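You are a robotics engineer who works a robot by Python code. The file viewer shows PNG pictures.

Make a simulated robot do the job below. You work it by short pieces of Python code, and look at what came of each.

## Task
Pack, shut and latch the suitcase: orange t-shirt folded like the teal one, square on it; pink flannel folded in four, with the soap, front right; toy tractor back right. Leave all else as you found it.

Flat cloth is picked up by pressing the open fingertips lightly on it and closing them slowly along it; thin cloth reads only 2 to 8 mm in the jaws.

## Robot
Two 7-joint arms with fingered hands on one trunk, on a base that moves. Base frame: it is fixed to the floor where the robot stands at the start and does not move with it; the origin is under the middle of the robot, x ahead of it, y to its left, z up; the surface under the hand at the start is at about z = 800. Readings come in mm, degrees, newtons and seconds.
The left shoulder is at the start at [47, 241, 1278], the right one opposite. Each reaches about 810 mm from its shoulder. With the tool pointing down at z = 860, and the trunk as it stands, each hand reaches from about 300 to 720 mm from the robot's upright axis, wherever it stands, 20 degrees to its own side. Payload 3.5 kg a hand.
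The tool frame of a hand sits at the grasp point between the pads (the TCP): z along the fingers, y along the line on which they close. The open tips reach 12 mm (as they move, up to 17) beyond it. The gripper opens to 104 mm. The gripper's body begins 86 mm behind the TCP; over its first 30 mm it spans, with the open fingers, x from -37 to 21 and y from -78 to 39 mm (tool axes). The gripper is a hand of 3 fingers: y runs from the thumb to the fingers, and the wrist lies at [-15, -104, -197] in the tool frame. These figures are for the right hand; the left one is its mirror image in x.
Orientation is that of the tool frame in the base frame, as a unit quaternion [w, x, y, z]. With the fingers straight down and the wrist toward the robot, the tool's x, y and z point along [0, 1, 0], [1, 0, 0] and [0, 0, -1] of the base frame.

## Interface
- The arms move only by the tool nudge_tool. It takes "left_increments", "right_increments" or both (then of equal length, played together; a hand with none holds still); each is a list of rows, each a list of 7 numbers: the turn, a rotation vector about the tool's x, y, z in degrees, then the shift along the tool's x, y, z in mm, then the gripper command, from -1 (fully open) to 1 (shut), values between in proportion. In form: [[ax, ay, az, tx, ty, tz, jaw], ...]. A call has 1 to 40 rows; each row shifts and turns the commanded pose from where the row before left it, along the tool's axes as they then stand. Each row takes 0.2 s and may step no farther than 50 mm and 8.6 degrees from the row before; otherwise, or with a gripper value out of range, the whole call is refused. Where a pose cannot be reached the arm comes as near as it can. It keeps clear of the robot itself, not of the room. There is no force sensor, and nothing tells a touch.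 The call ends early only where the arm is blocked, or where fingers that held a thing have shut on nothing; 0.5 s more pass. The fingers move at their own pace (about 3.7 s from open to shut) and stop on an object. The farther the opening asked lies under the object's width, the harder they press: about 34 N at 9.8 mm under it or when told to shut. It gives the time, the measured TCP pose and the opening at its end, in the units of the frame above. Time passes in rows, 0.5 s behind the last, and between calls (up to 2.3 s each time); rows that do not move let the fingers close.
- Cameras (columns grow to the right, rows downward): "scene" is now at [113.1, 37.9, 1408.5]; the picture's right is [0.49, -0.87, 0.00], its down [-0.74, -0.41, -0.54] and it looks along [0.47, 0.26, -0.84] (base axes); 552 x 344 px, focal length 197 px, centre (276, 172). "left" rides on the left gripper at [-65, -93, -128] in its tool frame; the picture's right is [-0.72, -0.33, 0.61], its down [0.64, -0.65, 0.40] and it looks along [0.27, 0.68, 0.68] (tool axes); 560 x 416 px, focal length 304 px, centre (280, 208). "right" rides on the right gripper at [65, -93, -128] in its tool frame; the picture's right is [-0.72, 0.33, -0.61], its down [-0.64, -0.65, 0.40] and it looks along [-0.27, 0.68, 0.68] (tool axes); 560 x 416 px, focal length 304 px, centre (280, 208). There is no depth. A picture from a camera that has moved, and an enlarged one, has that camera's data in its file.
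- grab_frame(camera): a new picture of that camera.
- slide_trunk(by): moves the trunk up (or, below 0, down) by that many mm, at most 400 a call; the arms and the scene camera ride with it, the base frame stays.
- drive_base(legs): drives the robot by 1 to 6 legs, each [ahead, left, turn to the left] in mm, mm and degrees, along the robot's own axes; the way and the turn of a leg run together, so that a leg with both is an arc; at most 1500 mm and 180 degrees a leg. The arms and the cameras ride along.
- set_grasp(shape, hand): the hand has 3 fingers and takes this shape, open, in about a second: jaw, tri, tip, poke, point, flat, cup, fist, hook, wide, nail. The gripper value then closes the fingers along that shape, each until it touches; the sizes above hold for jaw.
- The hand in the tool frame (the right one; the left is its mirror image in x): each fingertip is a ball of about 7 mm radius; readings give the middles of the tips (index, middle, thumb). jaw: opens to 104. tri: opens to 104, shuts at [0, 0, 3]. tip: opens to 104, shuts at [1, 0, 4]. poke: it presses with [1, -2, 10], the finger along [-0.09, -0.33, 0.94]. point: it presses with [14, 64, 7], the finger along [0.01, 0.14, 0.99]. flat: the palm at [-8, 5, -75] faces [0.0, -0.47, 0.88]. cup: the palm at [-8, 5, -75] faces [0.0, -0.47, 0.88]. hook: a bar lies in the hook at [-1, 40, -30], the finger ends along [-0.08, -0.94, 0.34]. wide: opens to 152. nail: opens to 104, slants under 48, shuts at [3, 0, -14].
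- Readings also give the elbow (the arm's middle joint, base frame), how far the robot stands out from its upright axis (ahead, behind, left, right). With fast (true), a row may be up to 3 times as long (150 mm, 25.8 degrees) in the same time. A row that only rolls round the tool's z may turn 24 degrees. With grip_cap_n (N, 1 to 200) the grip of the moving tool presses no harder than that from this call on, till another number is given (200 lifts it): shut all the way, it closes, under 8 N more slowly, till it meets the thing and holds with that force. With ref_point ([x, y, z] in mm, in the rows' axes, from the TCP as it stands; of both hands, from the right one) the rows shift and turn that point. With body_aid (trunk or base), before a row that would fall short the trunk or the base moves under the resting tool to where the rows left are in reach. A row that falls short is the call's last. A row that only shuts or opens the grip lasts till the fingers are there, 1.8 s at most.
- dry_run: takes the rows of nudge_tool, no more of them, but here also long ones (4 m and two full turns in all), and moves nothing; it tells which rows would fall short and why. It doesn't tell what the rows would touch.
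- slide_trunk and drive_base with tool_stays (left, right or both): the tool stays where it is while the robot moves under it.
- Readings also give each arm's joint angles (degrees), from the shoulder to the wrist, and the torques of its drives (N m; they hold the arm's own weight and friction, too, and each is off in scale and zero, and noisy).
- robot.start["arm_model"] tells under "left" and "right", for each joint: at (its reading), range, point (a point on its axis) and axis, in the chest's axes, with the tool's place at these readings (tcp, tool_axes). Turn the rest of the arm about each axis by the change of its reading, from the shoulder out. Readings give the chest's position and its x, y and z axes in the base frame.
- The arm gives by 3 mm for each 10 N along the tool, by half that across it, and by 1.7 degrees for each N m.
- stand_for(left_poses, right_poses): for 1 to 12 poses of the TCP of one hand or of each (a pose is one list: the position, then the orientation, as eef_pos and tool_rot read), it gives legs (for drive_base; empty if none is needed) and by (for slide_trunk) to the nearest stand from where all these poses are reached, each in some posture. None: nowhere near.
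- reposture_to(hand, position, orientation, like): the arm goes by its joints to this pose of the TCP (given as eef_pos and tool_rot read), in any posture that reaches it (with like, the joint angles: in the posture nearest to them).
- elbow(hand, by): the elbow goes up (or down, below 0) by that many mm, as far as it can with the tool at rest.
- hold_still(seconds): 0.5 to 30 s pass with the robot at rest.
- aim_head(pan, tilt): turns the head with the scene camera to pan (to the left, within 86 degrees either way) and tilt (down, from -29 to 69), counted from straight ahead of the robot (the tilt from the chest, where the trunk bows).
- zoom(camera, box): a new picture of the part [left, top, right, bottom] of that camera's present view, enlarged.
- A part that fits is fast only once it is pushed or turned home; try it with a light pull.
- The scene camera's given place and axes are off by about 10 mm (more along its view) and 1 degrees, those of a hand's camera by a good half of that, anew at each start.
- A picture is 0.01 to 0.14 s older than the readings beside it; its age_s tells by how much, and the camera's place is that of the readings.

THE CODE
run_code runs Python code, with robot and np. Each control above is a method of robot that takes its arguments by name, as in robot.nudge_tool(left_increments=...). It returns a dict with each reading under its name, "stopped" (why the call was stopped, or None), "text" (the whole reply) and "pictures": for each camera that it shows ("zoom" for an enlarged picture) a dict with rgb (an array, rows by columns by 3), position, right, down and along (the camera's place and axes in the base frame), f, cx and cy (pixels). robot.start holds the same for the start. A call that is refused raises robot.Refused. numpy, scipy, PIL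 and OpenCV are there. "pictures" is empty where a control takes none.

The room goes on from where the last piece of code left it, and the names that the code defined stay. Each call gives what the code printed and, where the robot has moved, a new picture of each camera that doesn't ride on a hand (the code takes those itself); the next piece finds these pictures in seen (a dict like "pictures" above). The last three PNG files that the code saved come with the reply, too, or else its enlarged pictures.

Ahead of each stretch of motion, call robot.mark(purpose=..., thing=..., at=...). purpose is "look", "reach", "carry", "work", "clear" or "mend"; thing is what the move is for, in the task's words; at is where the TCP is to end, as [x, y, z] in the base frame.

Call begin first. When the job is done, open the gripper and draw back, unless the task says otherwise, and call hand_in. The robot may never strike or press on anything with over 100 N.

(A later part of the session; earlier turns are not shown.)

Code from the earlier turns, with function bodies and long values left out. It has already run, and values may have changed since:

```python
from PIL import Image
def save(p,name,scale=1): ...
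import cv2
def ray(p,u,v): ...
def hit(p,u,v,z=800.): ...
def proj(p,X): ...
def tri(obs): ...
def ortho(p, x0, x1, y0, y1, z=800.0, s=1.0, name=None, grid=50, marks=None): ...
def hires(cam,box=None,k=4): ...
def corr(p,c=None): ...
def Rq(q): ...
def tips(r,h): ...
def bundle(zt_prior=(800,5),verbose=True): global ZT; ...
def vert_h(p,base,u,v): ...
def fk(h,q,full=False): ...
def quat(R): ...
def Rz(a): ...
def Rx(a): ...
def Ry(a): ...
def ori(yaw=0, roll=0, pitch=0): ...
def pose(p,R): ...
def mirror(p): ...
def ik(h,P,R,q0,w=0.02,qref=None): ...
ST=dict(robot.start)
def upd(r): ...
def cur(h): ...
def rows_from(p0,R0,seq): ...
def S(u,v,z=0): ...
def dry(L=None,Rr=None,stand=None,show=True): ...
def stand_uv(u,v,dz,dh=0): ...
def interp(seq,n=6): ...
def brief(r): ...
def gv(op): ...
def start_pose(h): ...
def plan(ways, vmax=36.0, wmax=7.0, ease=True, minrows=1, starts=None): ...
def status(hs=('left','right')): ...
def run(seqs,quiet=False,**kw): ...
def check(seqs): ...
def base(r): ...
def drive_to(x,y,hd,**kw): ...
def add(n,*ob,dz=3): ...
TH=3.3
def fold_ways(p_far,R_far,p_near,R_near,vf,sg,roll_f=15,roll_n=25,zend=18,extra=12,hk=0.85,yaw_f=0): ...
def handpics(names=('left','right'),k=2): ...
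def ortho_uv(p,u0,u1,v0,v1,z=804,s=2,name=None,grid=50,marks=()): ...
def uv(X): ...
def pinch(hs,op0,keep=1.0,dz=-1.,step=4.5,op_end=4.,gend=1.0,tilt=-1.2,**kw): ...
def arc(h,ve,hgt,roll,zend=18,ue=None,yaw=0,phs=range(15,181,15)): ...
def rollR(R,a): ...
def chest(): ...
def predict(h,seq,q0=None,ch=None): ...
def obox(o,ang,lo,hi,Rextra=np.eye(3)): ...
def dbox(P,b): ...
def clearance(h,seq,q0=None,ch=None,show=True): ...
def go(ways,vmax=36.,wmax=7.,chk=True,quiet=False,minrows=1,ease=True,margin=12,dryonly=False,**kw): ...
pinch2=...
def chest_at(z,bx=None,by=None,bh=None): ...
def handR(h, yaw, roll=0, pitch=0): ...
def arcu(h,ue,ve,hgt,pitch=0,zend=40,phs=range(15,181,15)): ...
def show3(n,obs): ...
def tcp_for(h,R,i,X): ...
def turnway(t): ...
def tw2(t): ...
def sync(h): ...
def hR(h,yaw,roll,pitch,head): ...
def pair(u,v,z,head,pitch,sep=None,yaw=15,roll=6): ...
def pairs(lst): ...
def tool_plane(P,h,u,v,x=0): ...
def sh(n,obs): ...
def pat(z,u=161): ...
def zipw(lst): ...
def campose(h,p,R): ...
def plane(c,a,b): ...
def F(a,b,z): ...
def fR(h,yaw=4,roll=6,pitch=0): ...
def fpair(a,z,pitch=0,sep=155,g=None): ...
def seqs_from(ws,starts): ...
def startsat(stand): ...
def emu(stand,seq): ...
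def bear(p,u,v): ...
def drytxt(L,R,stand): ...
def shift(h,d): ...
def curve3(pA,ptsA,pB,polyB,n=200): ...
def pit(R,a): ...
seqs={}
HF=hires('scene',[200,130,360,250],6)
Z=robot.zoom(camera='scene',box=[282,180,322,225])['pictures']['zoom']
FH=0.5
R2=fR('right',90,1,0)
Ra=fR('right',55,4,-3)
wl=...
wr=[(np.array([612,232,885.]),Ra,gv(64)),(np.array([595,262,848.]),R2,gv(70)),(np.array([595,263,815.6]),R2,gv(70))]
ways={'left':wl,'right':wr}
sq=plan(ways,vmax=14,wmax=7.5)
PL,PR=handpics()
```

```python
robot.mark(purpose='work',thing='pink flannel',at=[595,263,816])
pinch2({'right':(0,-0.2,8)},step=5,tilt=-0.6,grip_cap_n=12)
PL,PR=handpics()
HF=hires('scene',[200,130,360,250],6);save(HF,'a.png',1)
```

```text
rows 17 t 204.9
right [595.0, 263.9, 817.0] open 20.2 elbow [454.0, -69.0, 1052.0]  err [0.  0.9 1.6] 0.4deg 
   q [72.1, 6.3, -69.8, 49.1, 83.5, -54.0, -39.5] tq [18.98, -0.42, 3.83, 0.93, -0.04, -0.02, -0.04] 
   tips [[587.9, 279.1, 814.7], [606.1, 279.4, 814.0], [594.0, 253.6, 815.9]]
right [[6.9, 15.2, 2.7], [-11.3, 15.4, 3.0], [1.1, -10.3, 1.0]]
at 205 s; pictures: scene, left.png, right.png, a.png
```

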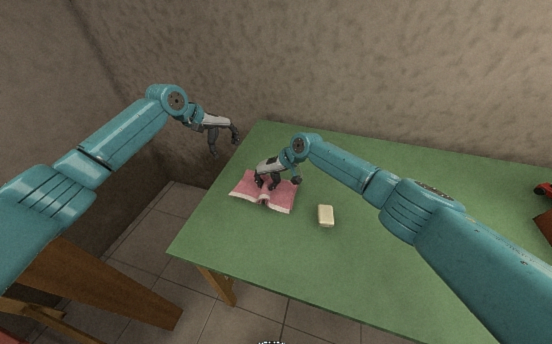

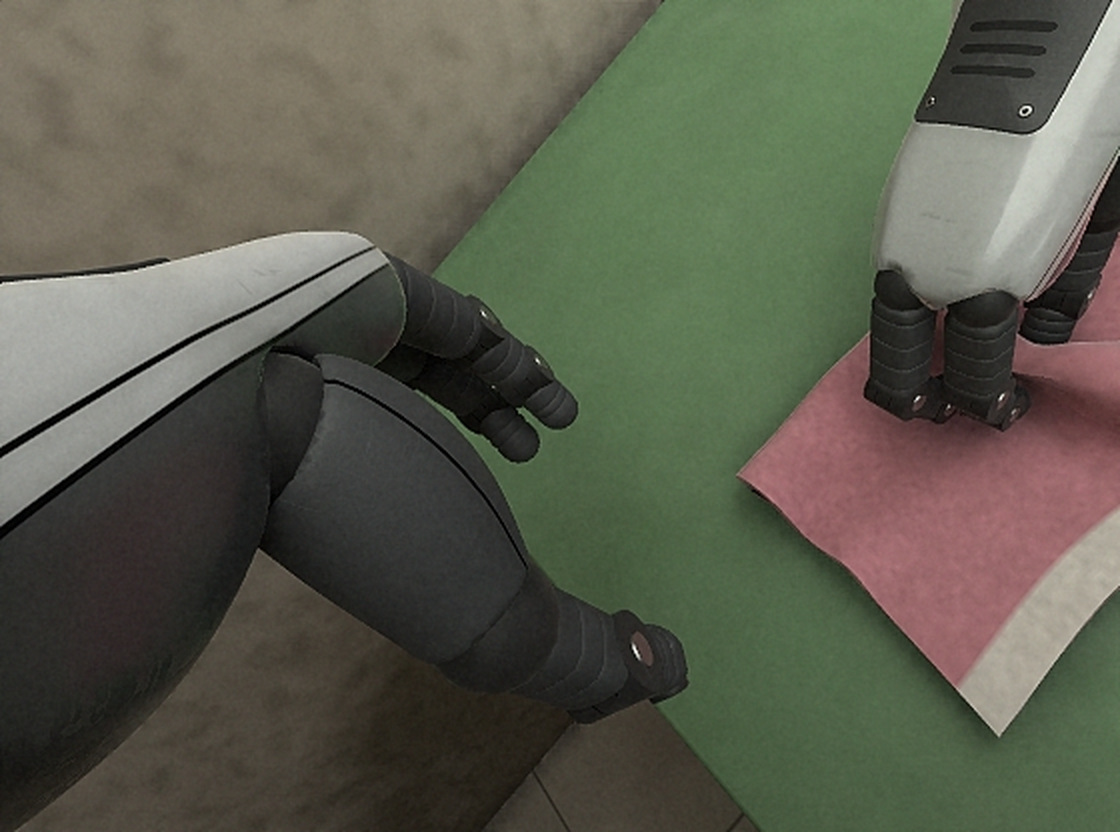

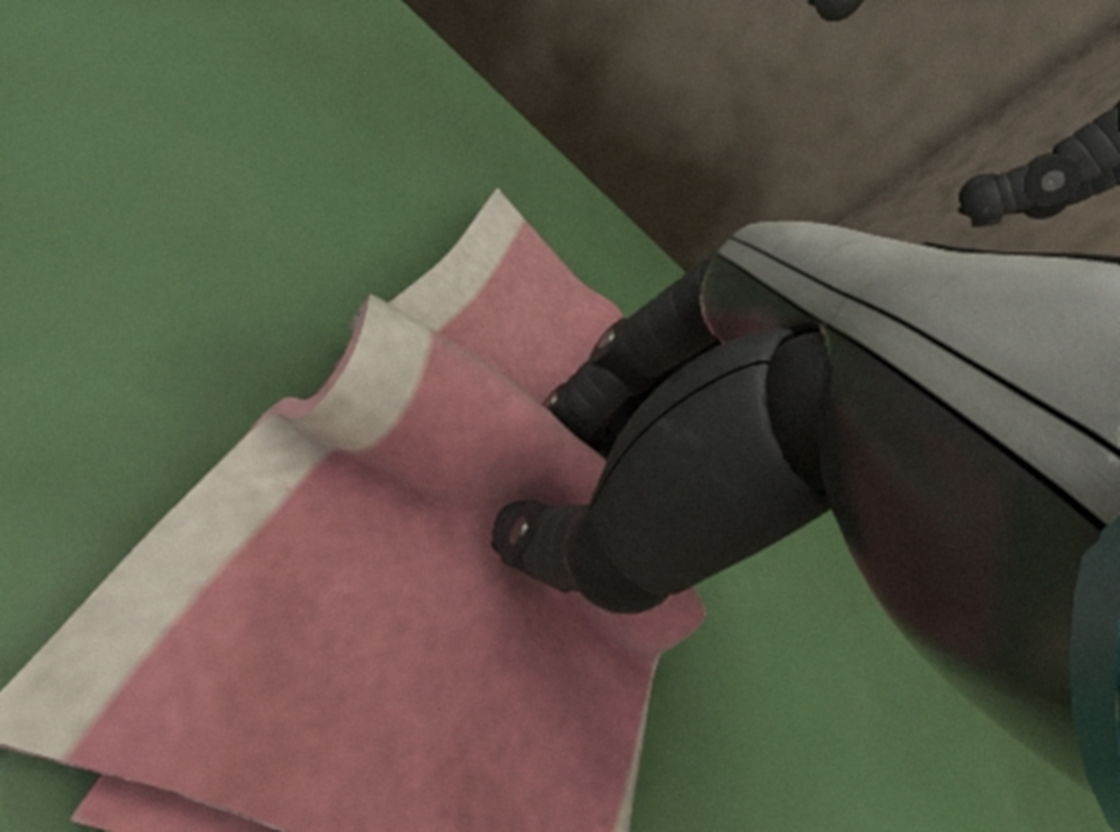

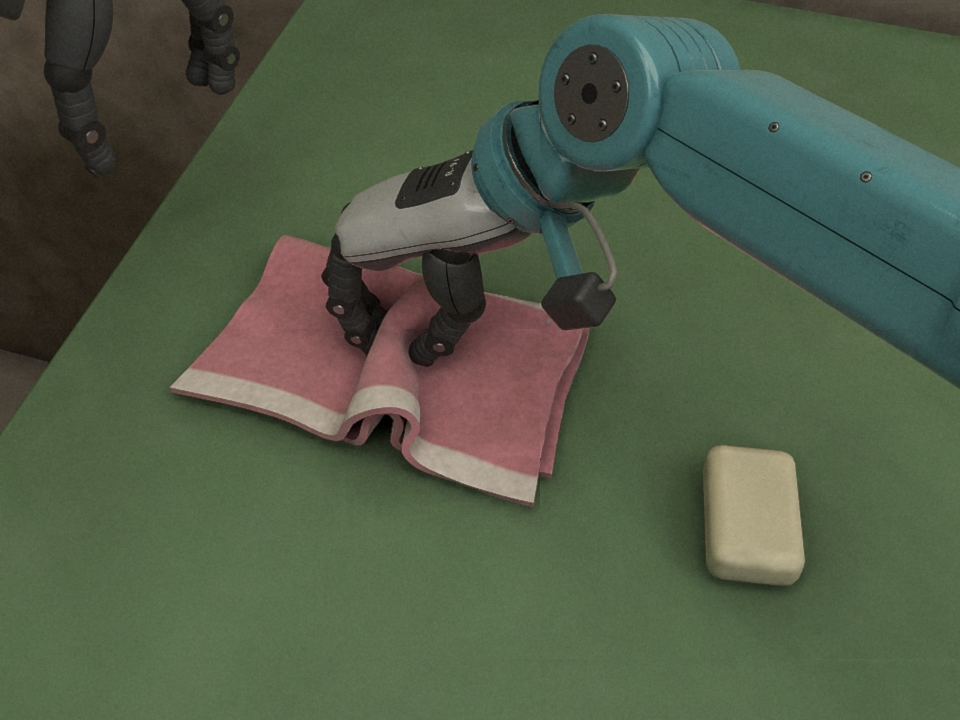

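```python
robot.mark(purpose='carry',thing='pink flannel',at=[580,250,945])
p,R=start_pose('right')
go({'right':[(p+[0,0,25],R,None),(p+[-3,-2,85],R,None),(p+[-15,-13,130],R,None)]},vmax=15,grip_cap_n=14)
PL,PR=handpics()
HF=hires('scene',[200,110,360,250],6);save(HF,'a.png',1)
```

```text
dry: every row is in reach
right clear {'upper': (191, 'table', 0), 'fore': (161, 'table', 0), 'wrist': (107, 'table', 0), 'cam': (119, 'table', 0)} end q [ 82.  15. -68.  70.  83. -65. -22.] elbow [ 482. -107. 1103.] ikerr 0.0
rows 11 t 207.5
right [580.0, 249.7, 945.5] open 13.8 elbow [482.0, -108.0, 1103.0]  err [ 0.  -0.3  0.1] 0.3deg 
   q [82.1, 15.3, -68.7, 70.5, 83.5, -64.8, -21.6] tq [21.92, -0.11, 7.13, 1.1, 0.2, 0.37, -0.06] 
   tips [[574.4, 263.2, 943.0], [591.6, 264.0, 941.5], [578.6, 240.7, 943.1]]
at 210 s; pictures: scene, left.png, right.png, a.png
```

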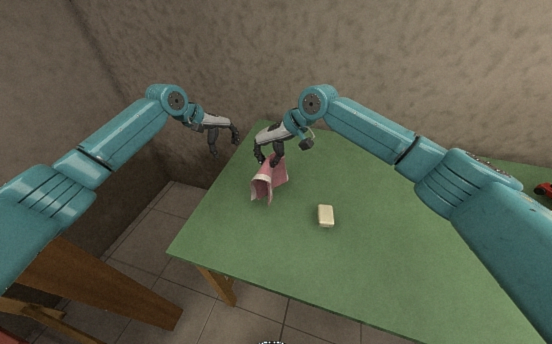

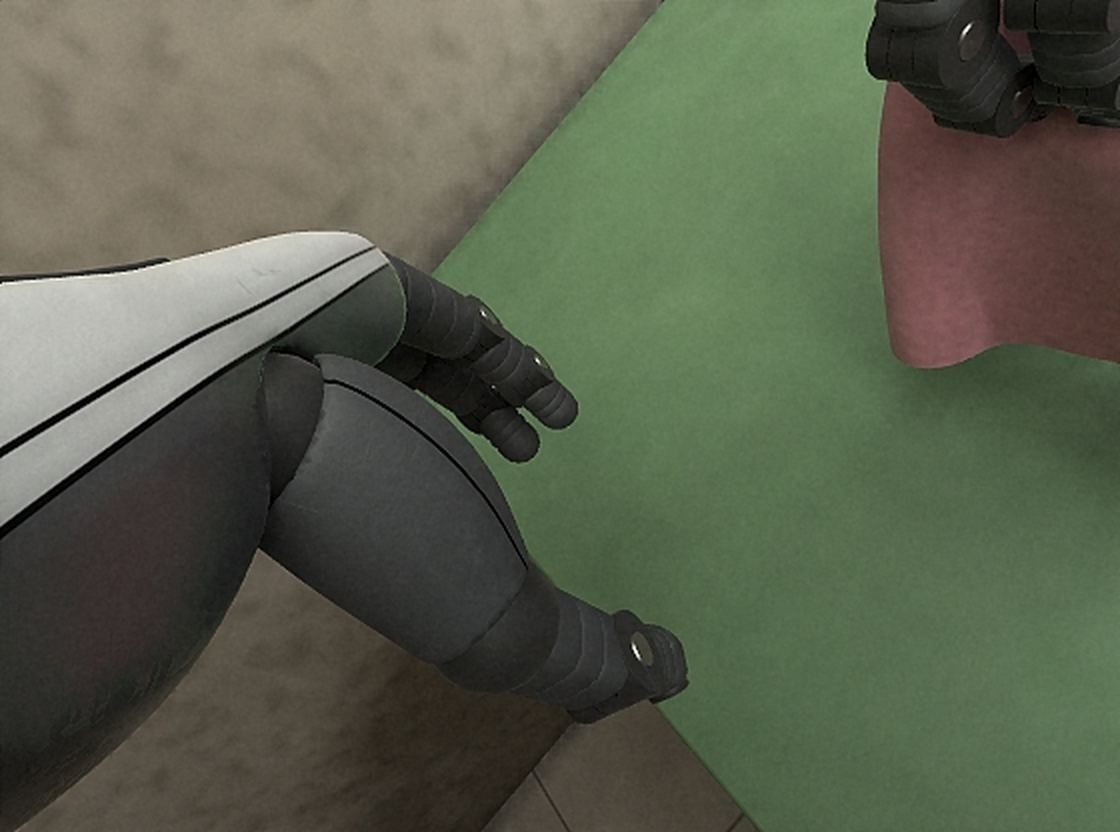

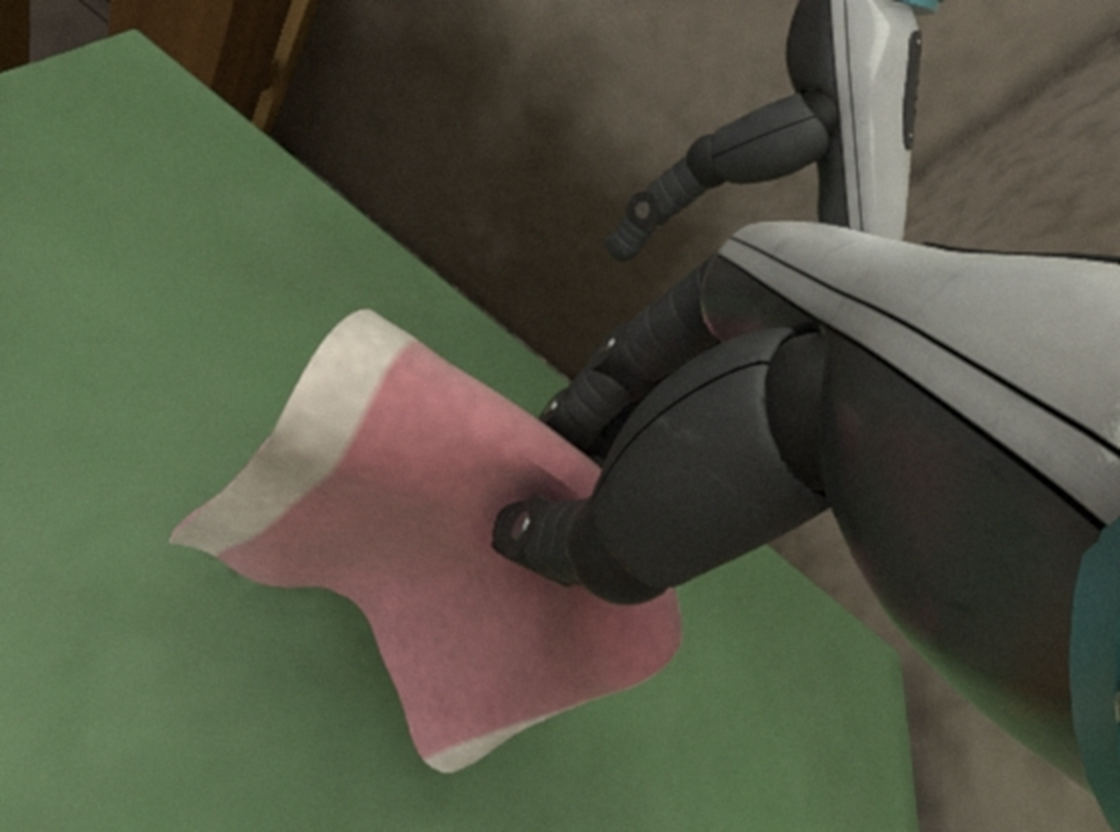

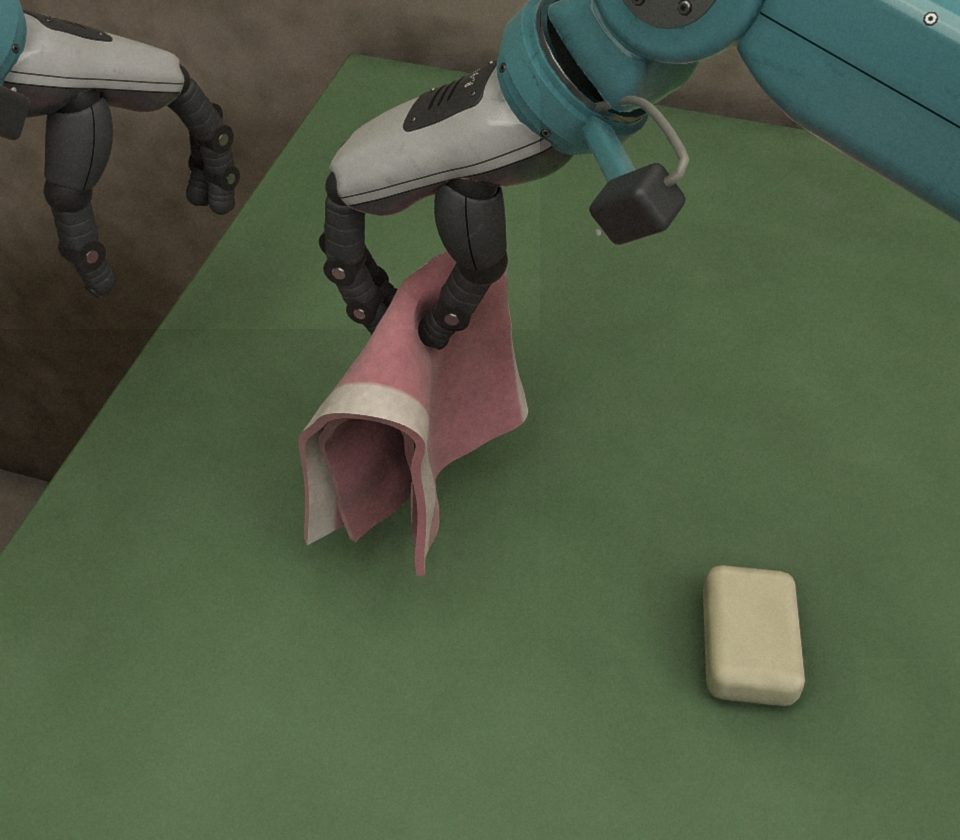

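```python
print(np.round(corr(HF)['position']))
a=ortho(corr(HF),500,620,0,120,824,6,'a.png',10)
BH=ST['robot x, y, heading']
def B(f,l,z):
    bx,by,bh=ST['robot x, y, heading'];return np.array([bx,by,0])+Rz(bh)@[f,l,0]+[0,0,z]
def bR(h,yaw=4,roll=6,pitch=0): return hR(h,yaw,roll,pitch,ST['robot x, y, heading'][2]-TH)
SO=np.array([556,61,0.]);RS=hR('left',0,0,0,12-TH)
wl=[(np.array([585,300,945.]),hR('left',8,4,0,4-TH),gv(90)),(np.array([560,130,925.]),RS,-1),(SO+[0,0,880],RS,-1)]
wr=[(B(520,-110,985),bR('right',50,4),None),(B(470,-270,1005),bR('right',15,5),None),(B(450,-340,1010),bR('right',4,6),None)]
ways={'left':wl,'right':wr}
go(ways,vmax=30,dryonly=True)
sq=plan(ways,vmax=30);print([round(float(np.linalg.norm(a[0]-b[0]))) for a,b in zip(sq['left'],sq['right'])])
s=plan({'left':wl+[(SO+[0,0,815],RS,-1)]},vmax=30)['left'];clearance('left',s)
```

```text
[ 200.   92. 1334.]
dry: every row is in reach
left clear {'upper': (91, 'post', 1), 'fore': (97, 'post', 1), 'wrist': (166, 'table', 14), 'cam': (177, 'table', 14)} end q [ 68. -14. -76.  74.  20. -89.  70.] elbow [ 298.  285. 1040.] ikerr 0.0
right clear {'upper': (240, 'table', 0), 'fore': (246, 'table', 0), 'wrist': (235, 'table', 0), 'cam': (247, 'table', 0)} end q [ 74.  86. -59. 127.  74. -64.  41.] elbow [ 339. -422. 1172.] ikerr 0.0
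[168, 173, 177, 181, 185, 187, 188, 189, 190, 191, 194, 199, 209, 219, 225]
left clear {'upper': (92, 'post', 1), 'fore': (98, 'post', 1), 'wrist': (101, 'table', 16), 'cam': (112, 'table', 16)} end q [ 63. -15. -80.  68.  16. -80.  72.] elbow [ 284.  279. 1017.] ikerr 0.0
at 210 s; pictures: scene, a.png
```

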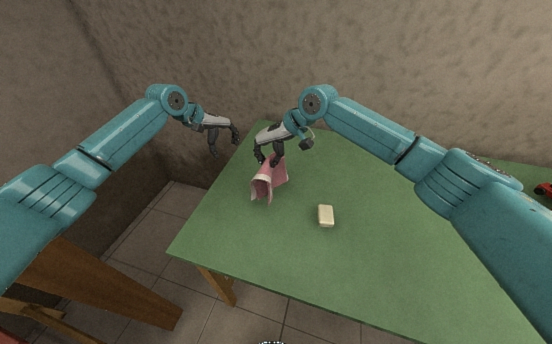

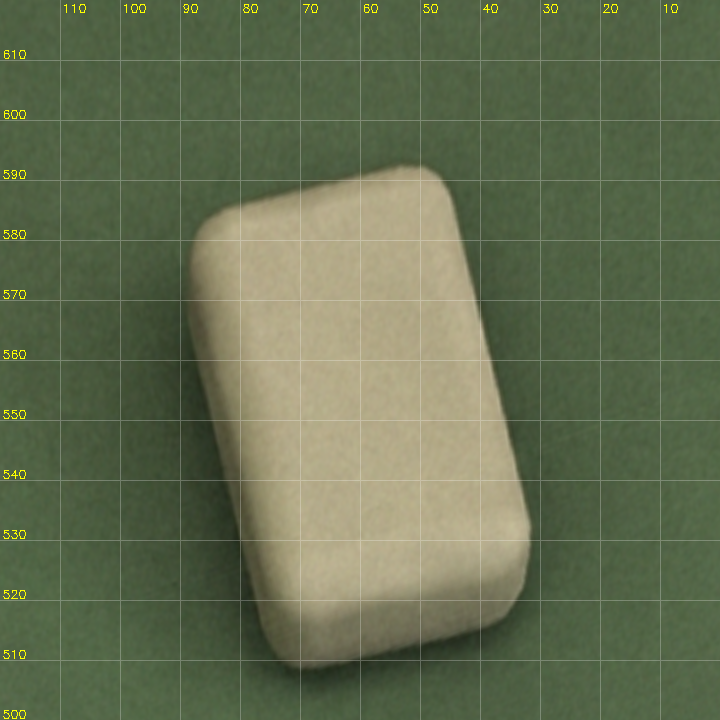

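```python
robot.mark(purpose='reach',thing='soap',at=[556,60,815])
SO=np.array([556,60,0.]);RS=hR('left',0,0,0,12.5-TH)
wl=[(np.array([585,300,945.]),hR('left',8,4,0,4-TH),gv(90)),(np.array([560,130,925.]),RS,-1),(SO+[0,0,868],RS,-1)]
go({'left':wl,'right':wr},vmax=30,grip_cap_n=14)
PL,PR=handpics()
HF=hires('scene',[270,160,380,260],6);save(HF,'a.png',1)
```

```text
dry: every row is in reach
left clear {'upper': (91, 'post', 1), 'fore': (97, 'post', 1), 'wrist': (154, 'table', 14), 'cam': (165, 'table', 14)} end q [ 67. -15. -77.  73.  19. -88.  71.] elbow [ 295.  283. 1036.] ikerr 0.0
right clear {'upper': (240, 'table', 0), 'fore': (246, 'table', 0), 'wrist': (235, 'table', 0), 'cam': (248, 'table', 0)} end q [ 74.  86. -59. 127.  74. -64.  41.] elbow [ 339. -422. 1172.] ikerr 0.0
rows 15 t 213.2
left [556.2, 59.6, 868.3] open 97.0 elbow [312.0, 295.0, 1073.0]  err [ 0.2 -0.4  0.3] 0.4deg 
   q [77.0, -13.3, -87.5, 72.9, 31.6, -83.5, 79.9] tq [11.36, -3.03, 5.33, 2.71, -0.59, 0.13, -0.06] 
   tips [[614.5, 66.3, 865.4], [611.1, 82.2, 863.8], [498.7, 47.4, 867.6]]
right [581.5, -121.1, 1009.2] open 11.0 elbow [338.0, -423.0, 1173.0]  err [ 0.1 -0.3 -0.8] 0.3deg 
   q [75.5, 86.4, -60.5, 126.6, 74.5, -63.1, 41.2] tq [9.3, 1.96, 7.24, -1.0, -0.26, 0.32, -0.02] 
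   tips [[587.9, -110.2, 1007.2], [599.1, -125.5, 1003.9], [575.3, -128.7, 1007.9]]
at 215 s; pictures: scene, left.png, right.png, a.png
```

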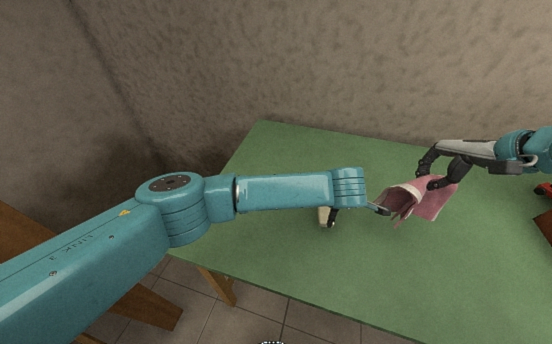

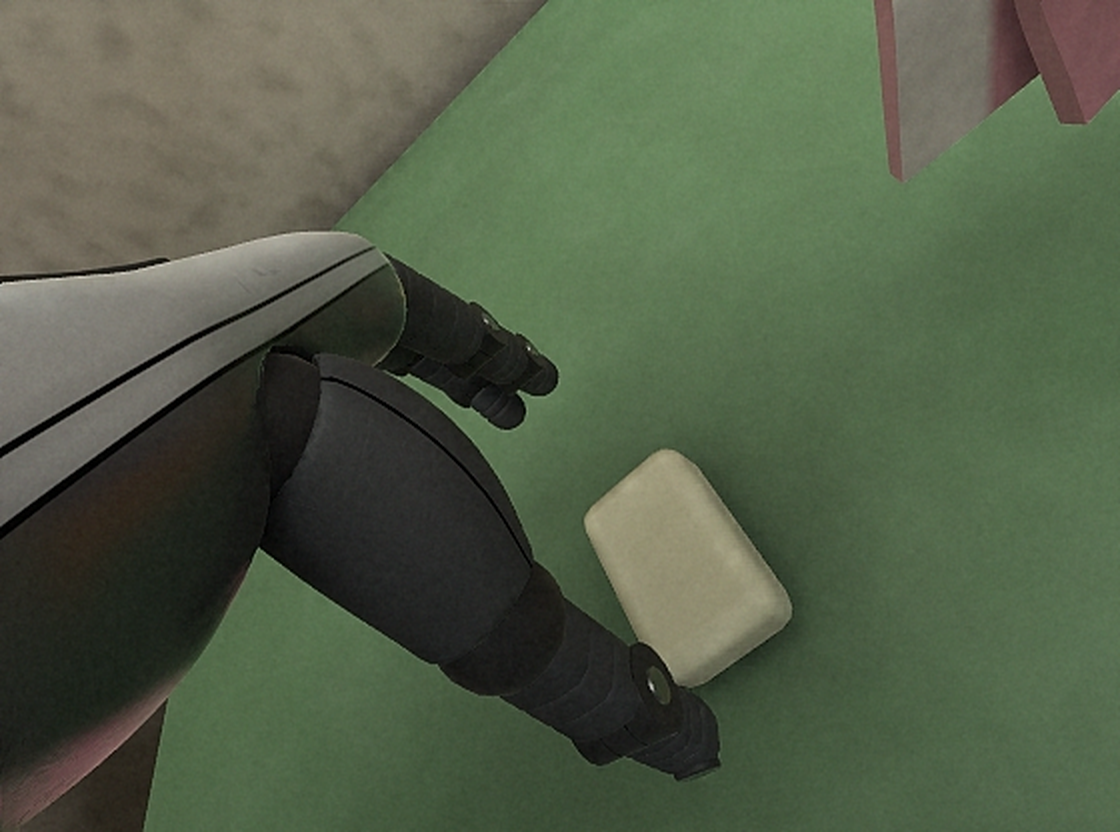

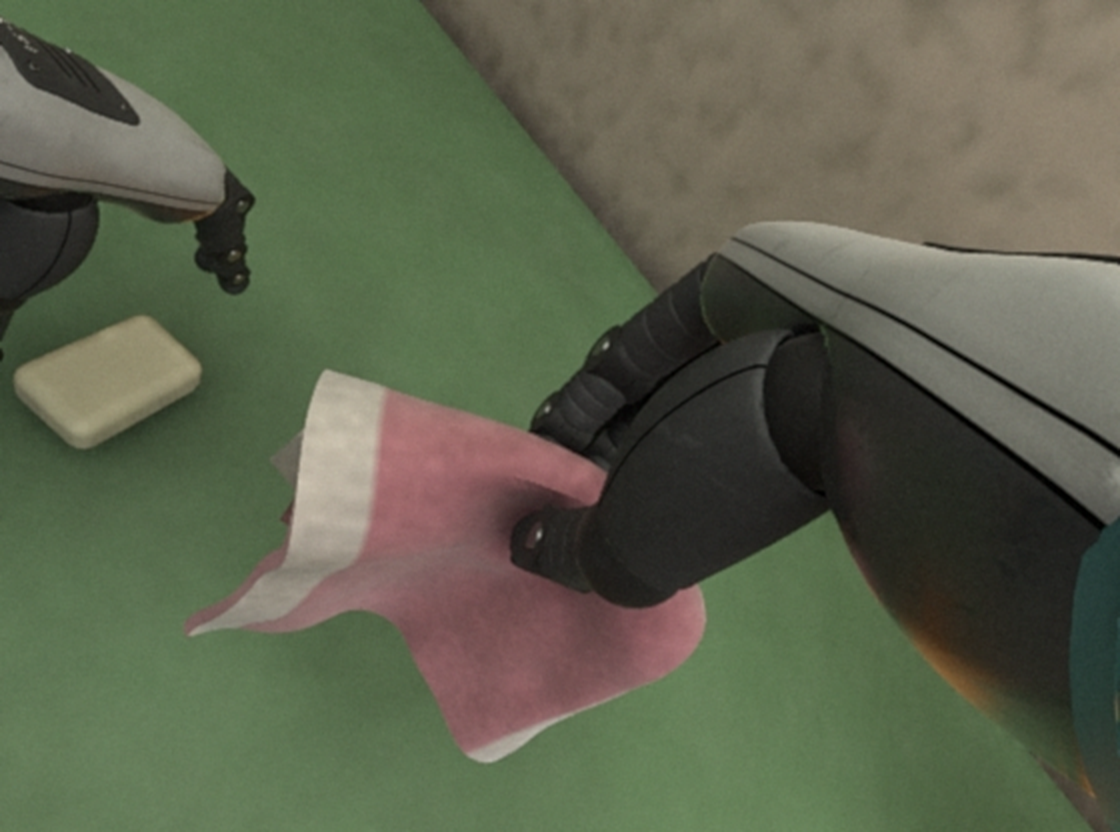

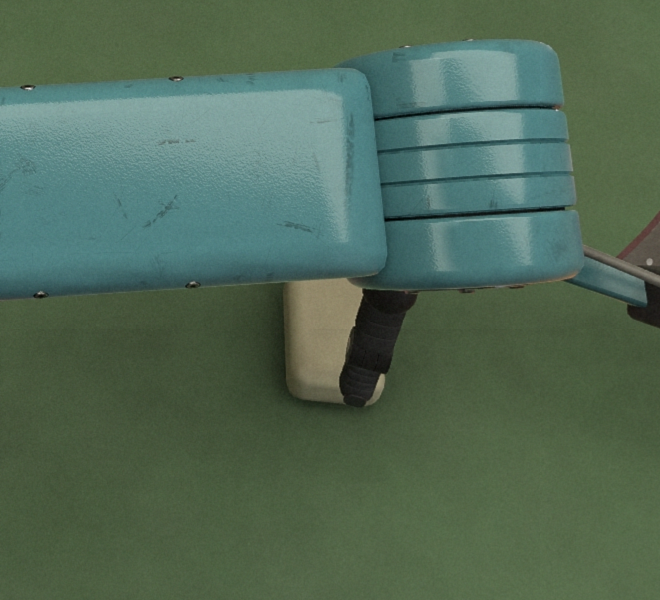

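```python
def drawbox(p,c,hd,dims,z0=800.5,col=(255,0,0),im=None,k=1):
    if im is None: im=cv2.resize(np.asarray(p['rgb']).astype(np.uint8),None,fx=k,fy=k,interpolation=cv2.INTER_CUBIC)
    V=np.array([[sx*dims[0]/2,sy*dims[1]/2,z*dims[2]] for z in(0,1) for sx,sy in((-1,-1),(1,-1),(1,1),(-1,1))])@Rz(hd).T+[c[0],c[1],z0]
    U=proj(corr(p),V)*k
    for a,b in[(0,1),(1,2),(2,3),(3,0),(4,5),(5,6),(6,7),(7,4),(0,4),(1,5),(2,6),(3,7)]:
        cv2.line(im,tuple(U[a].round().astype(int)),tuple(U[b].round().astype(int)),col,1,cv2.LINE_AA)
    return im
ZL=hires('left',[280,210,410,360],4);ZR=hires('right',[0,140,130,240],5)
a=drawbox(ZL,SO,12.5,(72,46,22));b=drawbox(ZR,SO,12.5,(72,46,22))
im=np.zeros((600,1170,3),np.uint8);im[:,:520]=a;im[:500,520:]=b;Image.fromarray(im).save('a.png')
print(ST['right_fingertips'])
```

```text
[[7.0, 10.3, 2.8], [-11.8, 14.2, 4.0], [-4.5, -8.8, 0.8]]
at 218 s; pictures: a.png
```

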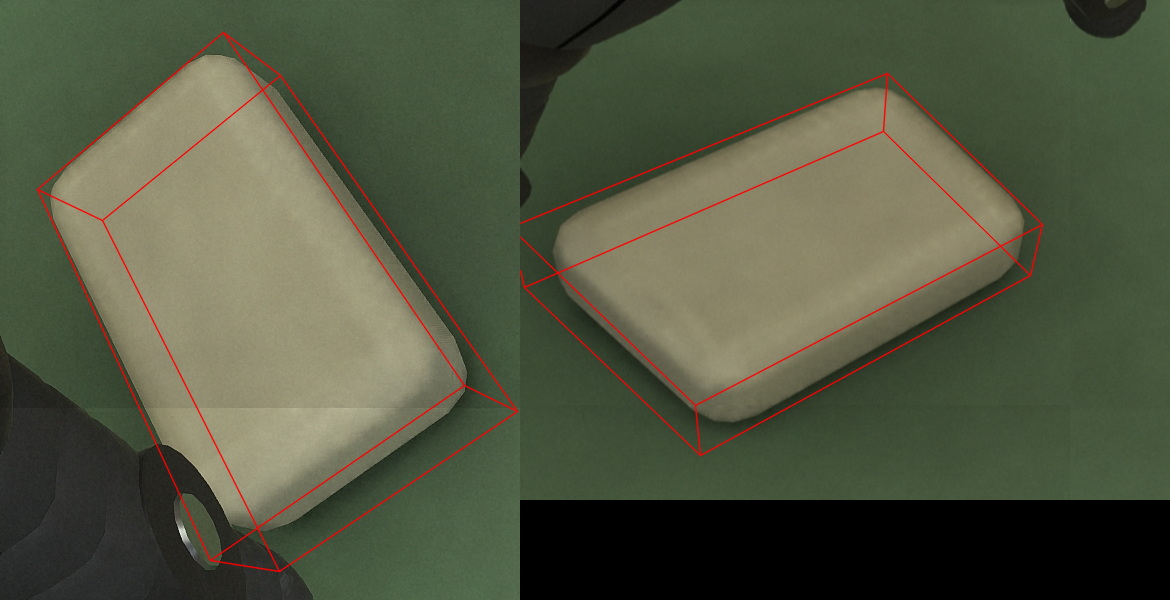

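```python
SO=np.array([557.3,59.5,0.])
RS2=hR('left',0,0,1,12.5-TH)
go({'left':[(SO+[0,0,840],RS2,gv(92)),(SO+[0,0,814.8],RS2,gv(88))]},vmax=14,grip_cap_n=14,quiet=True)
p,R=start_pose('left')
run({'left':[(p,R,1.0)]},grip_cap_n=14)
print(ST['left_fingertips']);PL,=handpics(('left',))
```

```text
dry: every row is in reach
left clear {'upper': (186, 'table', 5), 'fore': (153, 'table', 5), 'wrist': (100, 'table', 5), 'cam': (110, 'table', 5)} end q [ 72. -14. -92.  67.  27. -77.  82.] elbow [ 302.  286. 1049.] ikerr 0.0
rows 1 t 224.3
left [557.0, 59.6, 815.1] open 80.0 elbow [301.0, 286.0, 1047.1]  err [-0.3  0.1  0.3] 0.2deg 
   q [71.5, -14.2, -91.3, 67.6, 26.1, -77.4, 81.5] tq [11.74, -4.41, 4.79, 2.42, -0.48, 0.04, -0.07] 
   tips [[597.8, 63.7, 808.6], [588.3, 78.2, 811.9], [511.9, 49.0, 810.5]]
[[-4.7, 40.6, 7.1], [11.5, 34.5, 3.7], [-0.7, -46.4, 3.9]]
at 224 s; pictures: scene, left.png
```

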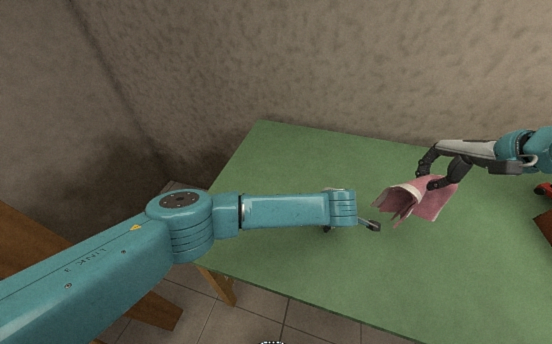

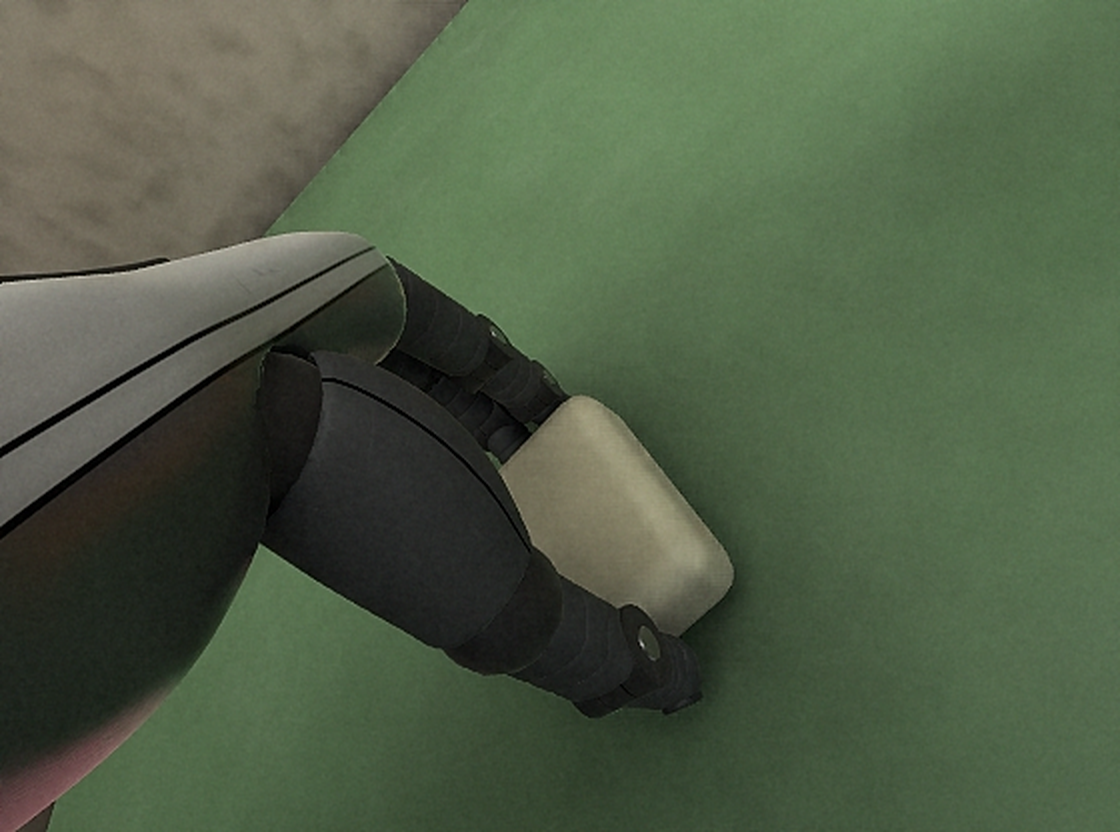

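```python
robot.mark(purpose='carry',thing='soap',at=list(map(float,B(450,70,985))))
p,R=start_pose('left');pr,Rr=start_pose('right')
wl=[(p+[0,0,30],R,None),(p+[-15,25,110],R,None),(B(450,70,985),bR('left',6,6),None)]
wr=[(pr+[-1,1,0],Rr,None),(B(440,-300,1012),Rr,None),(B(420,-185,1014),bR('right',2,4),None)]
go({'left':wl,'right':wr},vmax=24,grip_cap_n=14)
print(ST['left_fingertips'],ST['right_fingertips'])
upd(robot.aim_head(pan=-62,tilt=35))
PL,PR=handpics()
```

```text
dry: every row is in reach
left clear {'upper': (63, 'post', 15), 'fore': (69, 'post', 15), 'wrist': (110, 'table', 0), 'cam': (121, 'table', 0)} end q [ 78.  33. -68. 129.  46. -98.  79.] elbow [ 219.  515. 1095.] ikerr 0.0
right clear {'upper': (269, 'case', 8), 'fore': (275, 'case', 8), 'wrist': (294, 'table', 2), 'cam': (313, 'table', 0)} end q [ 82.  57. -64. 141.  59. -93.  76.] elbow [ 445. -321. 1138.] ikerr 0.0
rows 16 t 228.0
left [438.3, 263.8, 984.9] open 80.5 elbow [220.0, 525.0, 1133.0]  err [-0.9  0.  -0.1] 0.3deg 
   q [87.5, 35.0, -77.8, 129.1, 50.0, -91.9, 85.0] tq [11.2, -0.47, 5.81, 1.22, -0.52, 0.06, 0.01] 
   tips [[479.0, 268.7, 978.3], [468.5, 283.6, 979.2], [393.9, 252.9, 980.2]]
right [499.9, 14.4, 1013.6] open 11.0 elbow [444.0, -321.0, 1139.0]  err [ 0.4  0.2 -0.4] 0.2deg 
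   q [82.6, 57.5, -64.2, 141.4, 58.5, -92.5, 76.3] tq [13.24, 0.94, 6.12, -0.82, -0.53, 0.1, -0.04] 
   tips [[506.7, 24.9, 1011.3], [517.4, 9.1, 1008.8], [493.4, 7.0, 1012.5]]
[[-4.7, 40.6, 7.1], [12.2, 34.2, 4.5], [1.0, -45.7, 4.7]] [[7.0, 10.3, 2.8], [-11.8, 14.2, 4.0], [-4.5, -8.8, 0.8]]
at 230 s; pictures: scene, left.png, right.png
```

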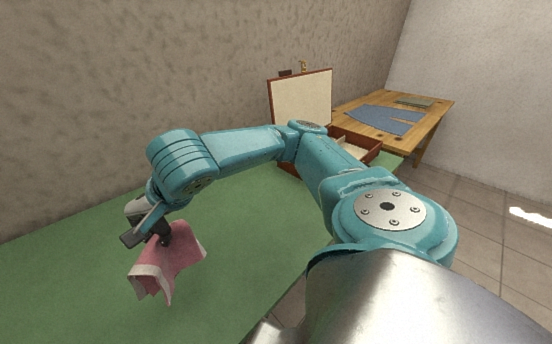

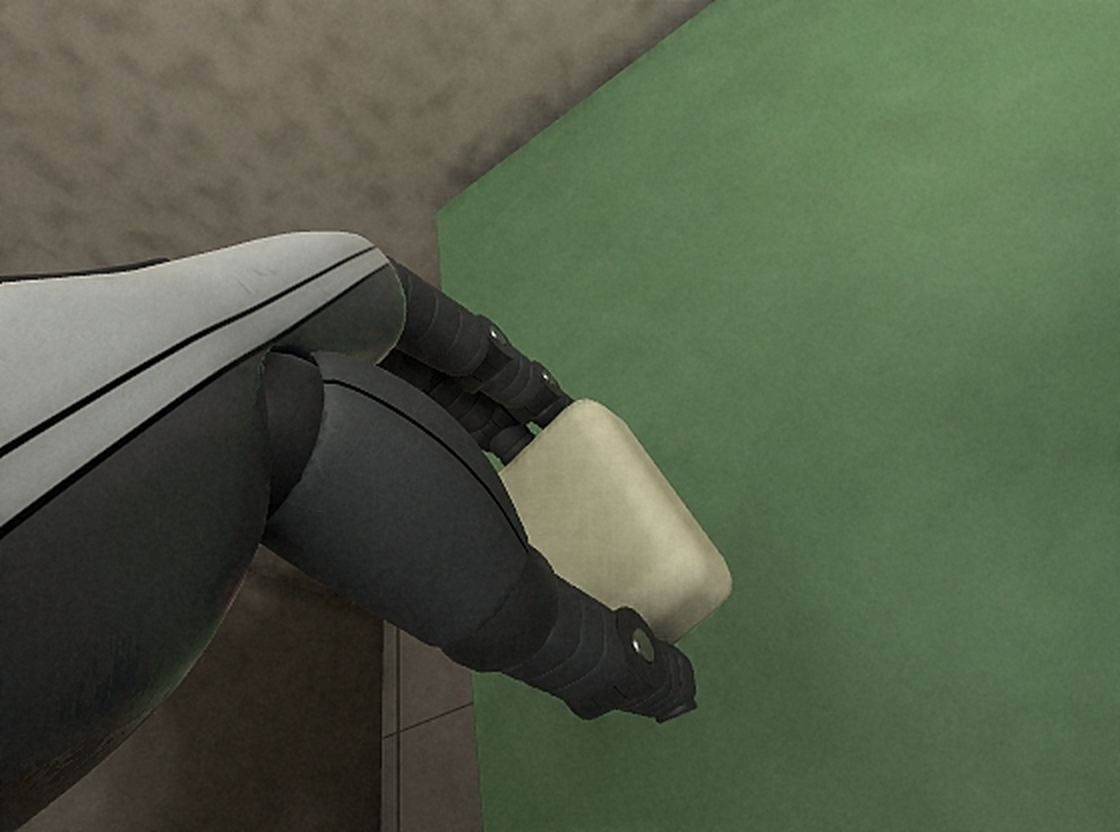

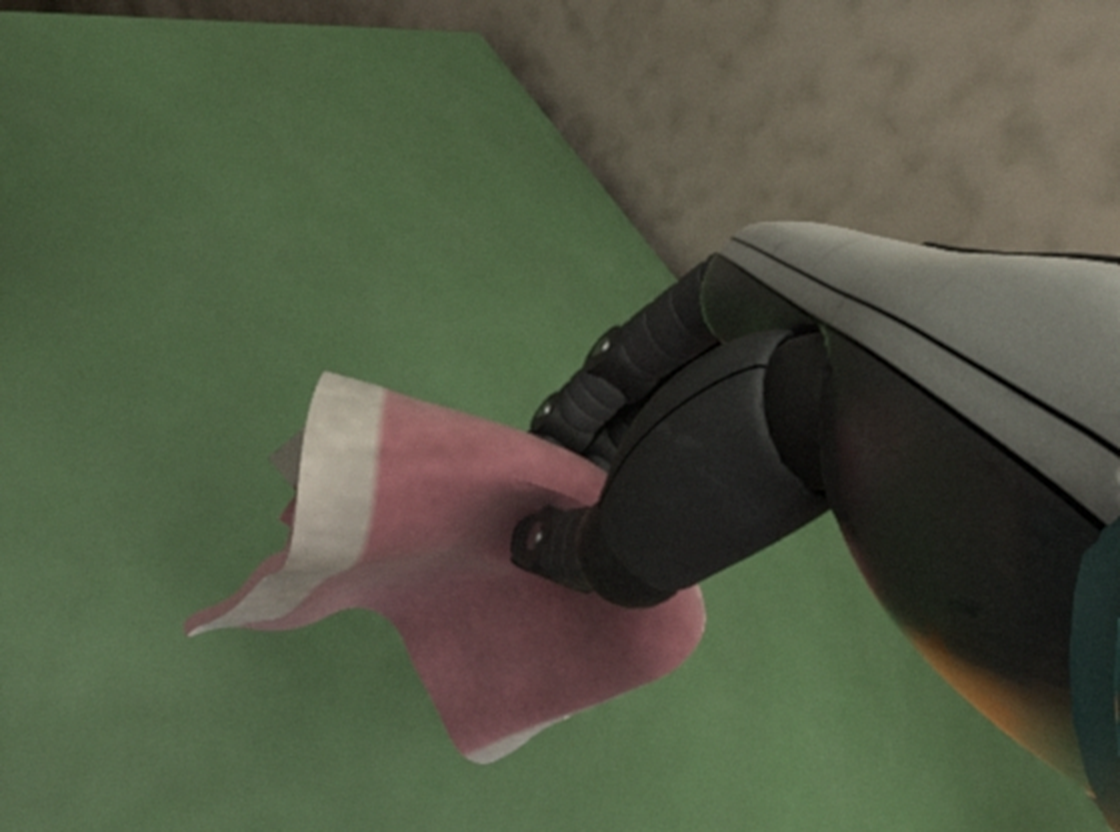

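```python
robot.mark(purpose='carry',thing='pink flannel',at=[470,-936,1014])
drive_to(40,-772,3.3)
upd(robot.aim_head(pan=-8,tilt=45));status()
print(ST['left_fingertips'],ST['right_fingertips'],uv(ST['right_eef_pos']),uv(ST['left_eef_pos']))
HC=hires('scene',[180,80,420,290],4);save(HC,'a.png',1)
PL,PR=handpics()
```

```text
stopped None base [43.1, -771.9, 3.7] chest [94.0, -769.0, 1180.0] [0.9866, 0.0662, -0.1492] travel [-274.0, 480.0] out [520.0, 240.0, 460.0, 550.0]
left [483.2, -673.3, 985.1] open 78.5 elbow [345.0, -360.0, 1132.0]  
   q [87.3, 35.3, -77.6, 129.1, 49.9, -91.5, 85.1] tq [11.13, -0.08, 5.89, 1.06, -0.58, 0.17, -0.05] 
   tips [[521.5, -679.4, 978.4], [517.3, -663.9, 978.8], [437.5, -671.4, 980.4]]
right [472.5, -929.5, 1013.5] open 9.0 elbow [325.0, -1236.0, 1138.0]  
   q [82.6, 57.5, -64.1, 141.3, 58.5, -92.4, 76.3] tq [13.07, 1.23, 6.35, -0.88, -0.47, 0.12, 0.02] 
   tips [[481.0, -922.4, 1010.6], [487.8, -939.4, 1008.7], [464.6, -936.4, 1011.0]]
[[-4.2, 38.5, 7.1], [11.1, 33.8, 5.1], [1.0, -45.7, 4.7]] [[5.9, 9.2, 3.4], [-11.8, 14.2, 4.0], [-6.2, -8.6, 2.0]] [  18.06788258 -702.90560648] [  43.49804373 -447.74636815]
at 236 s; pictures: scene, a.png, left.png, right.png
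```

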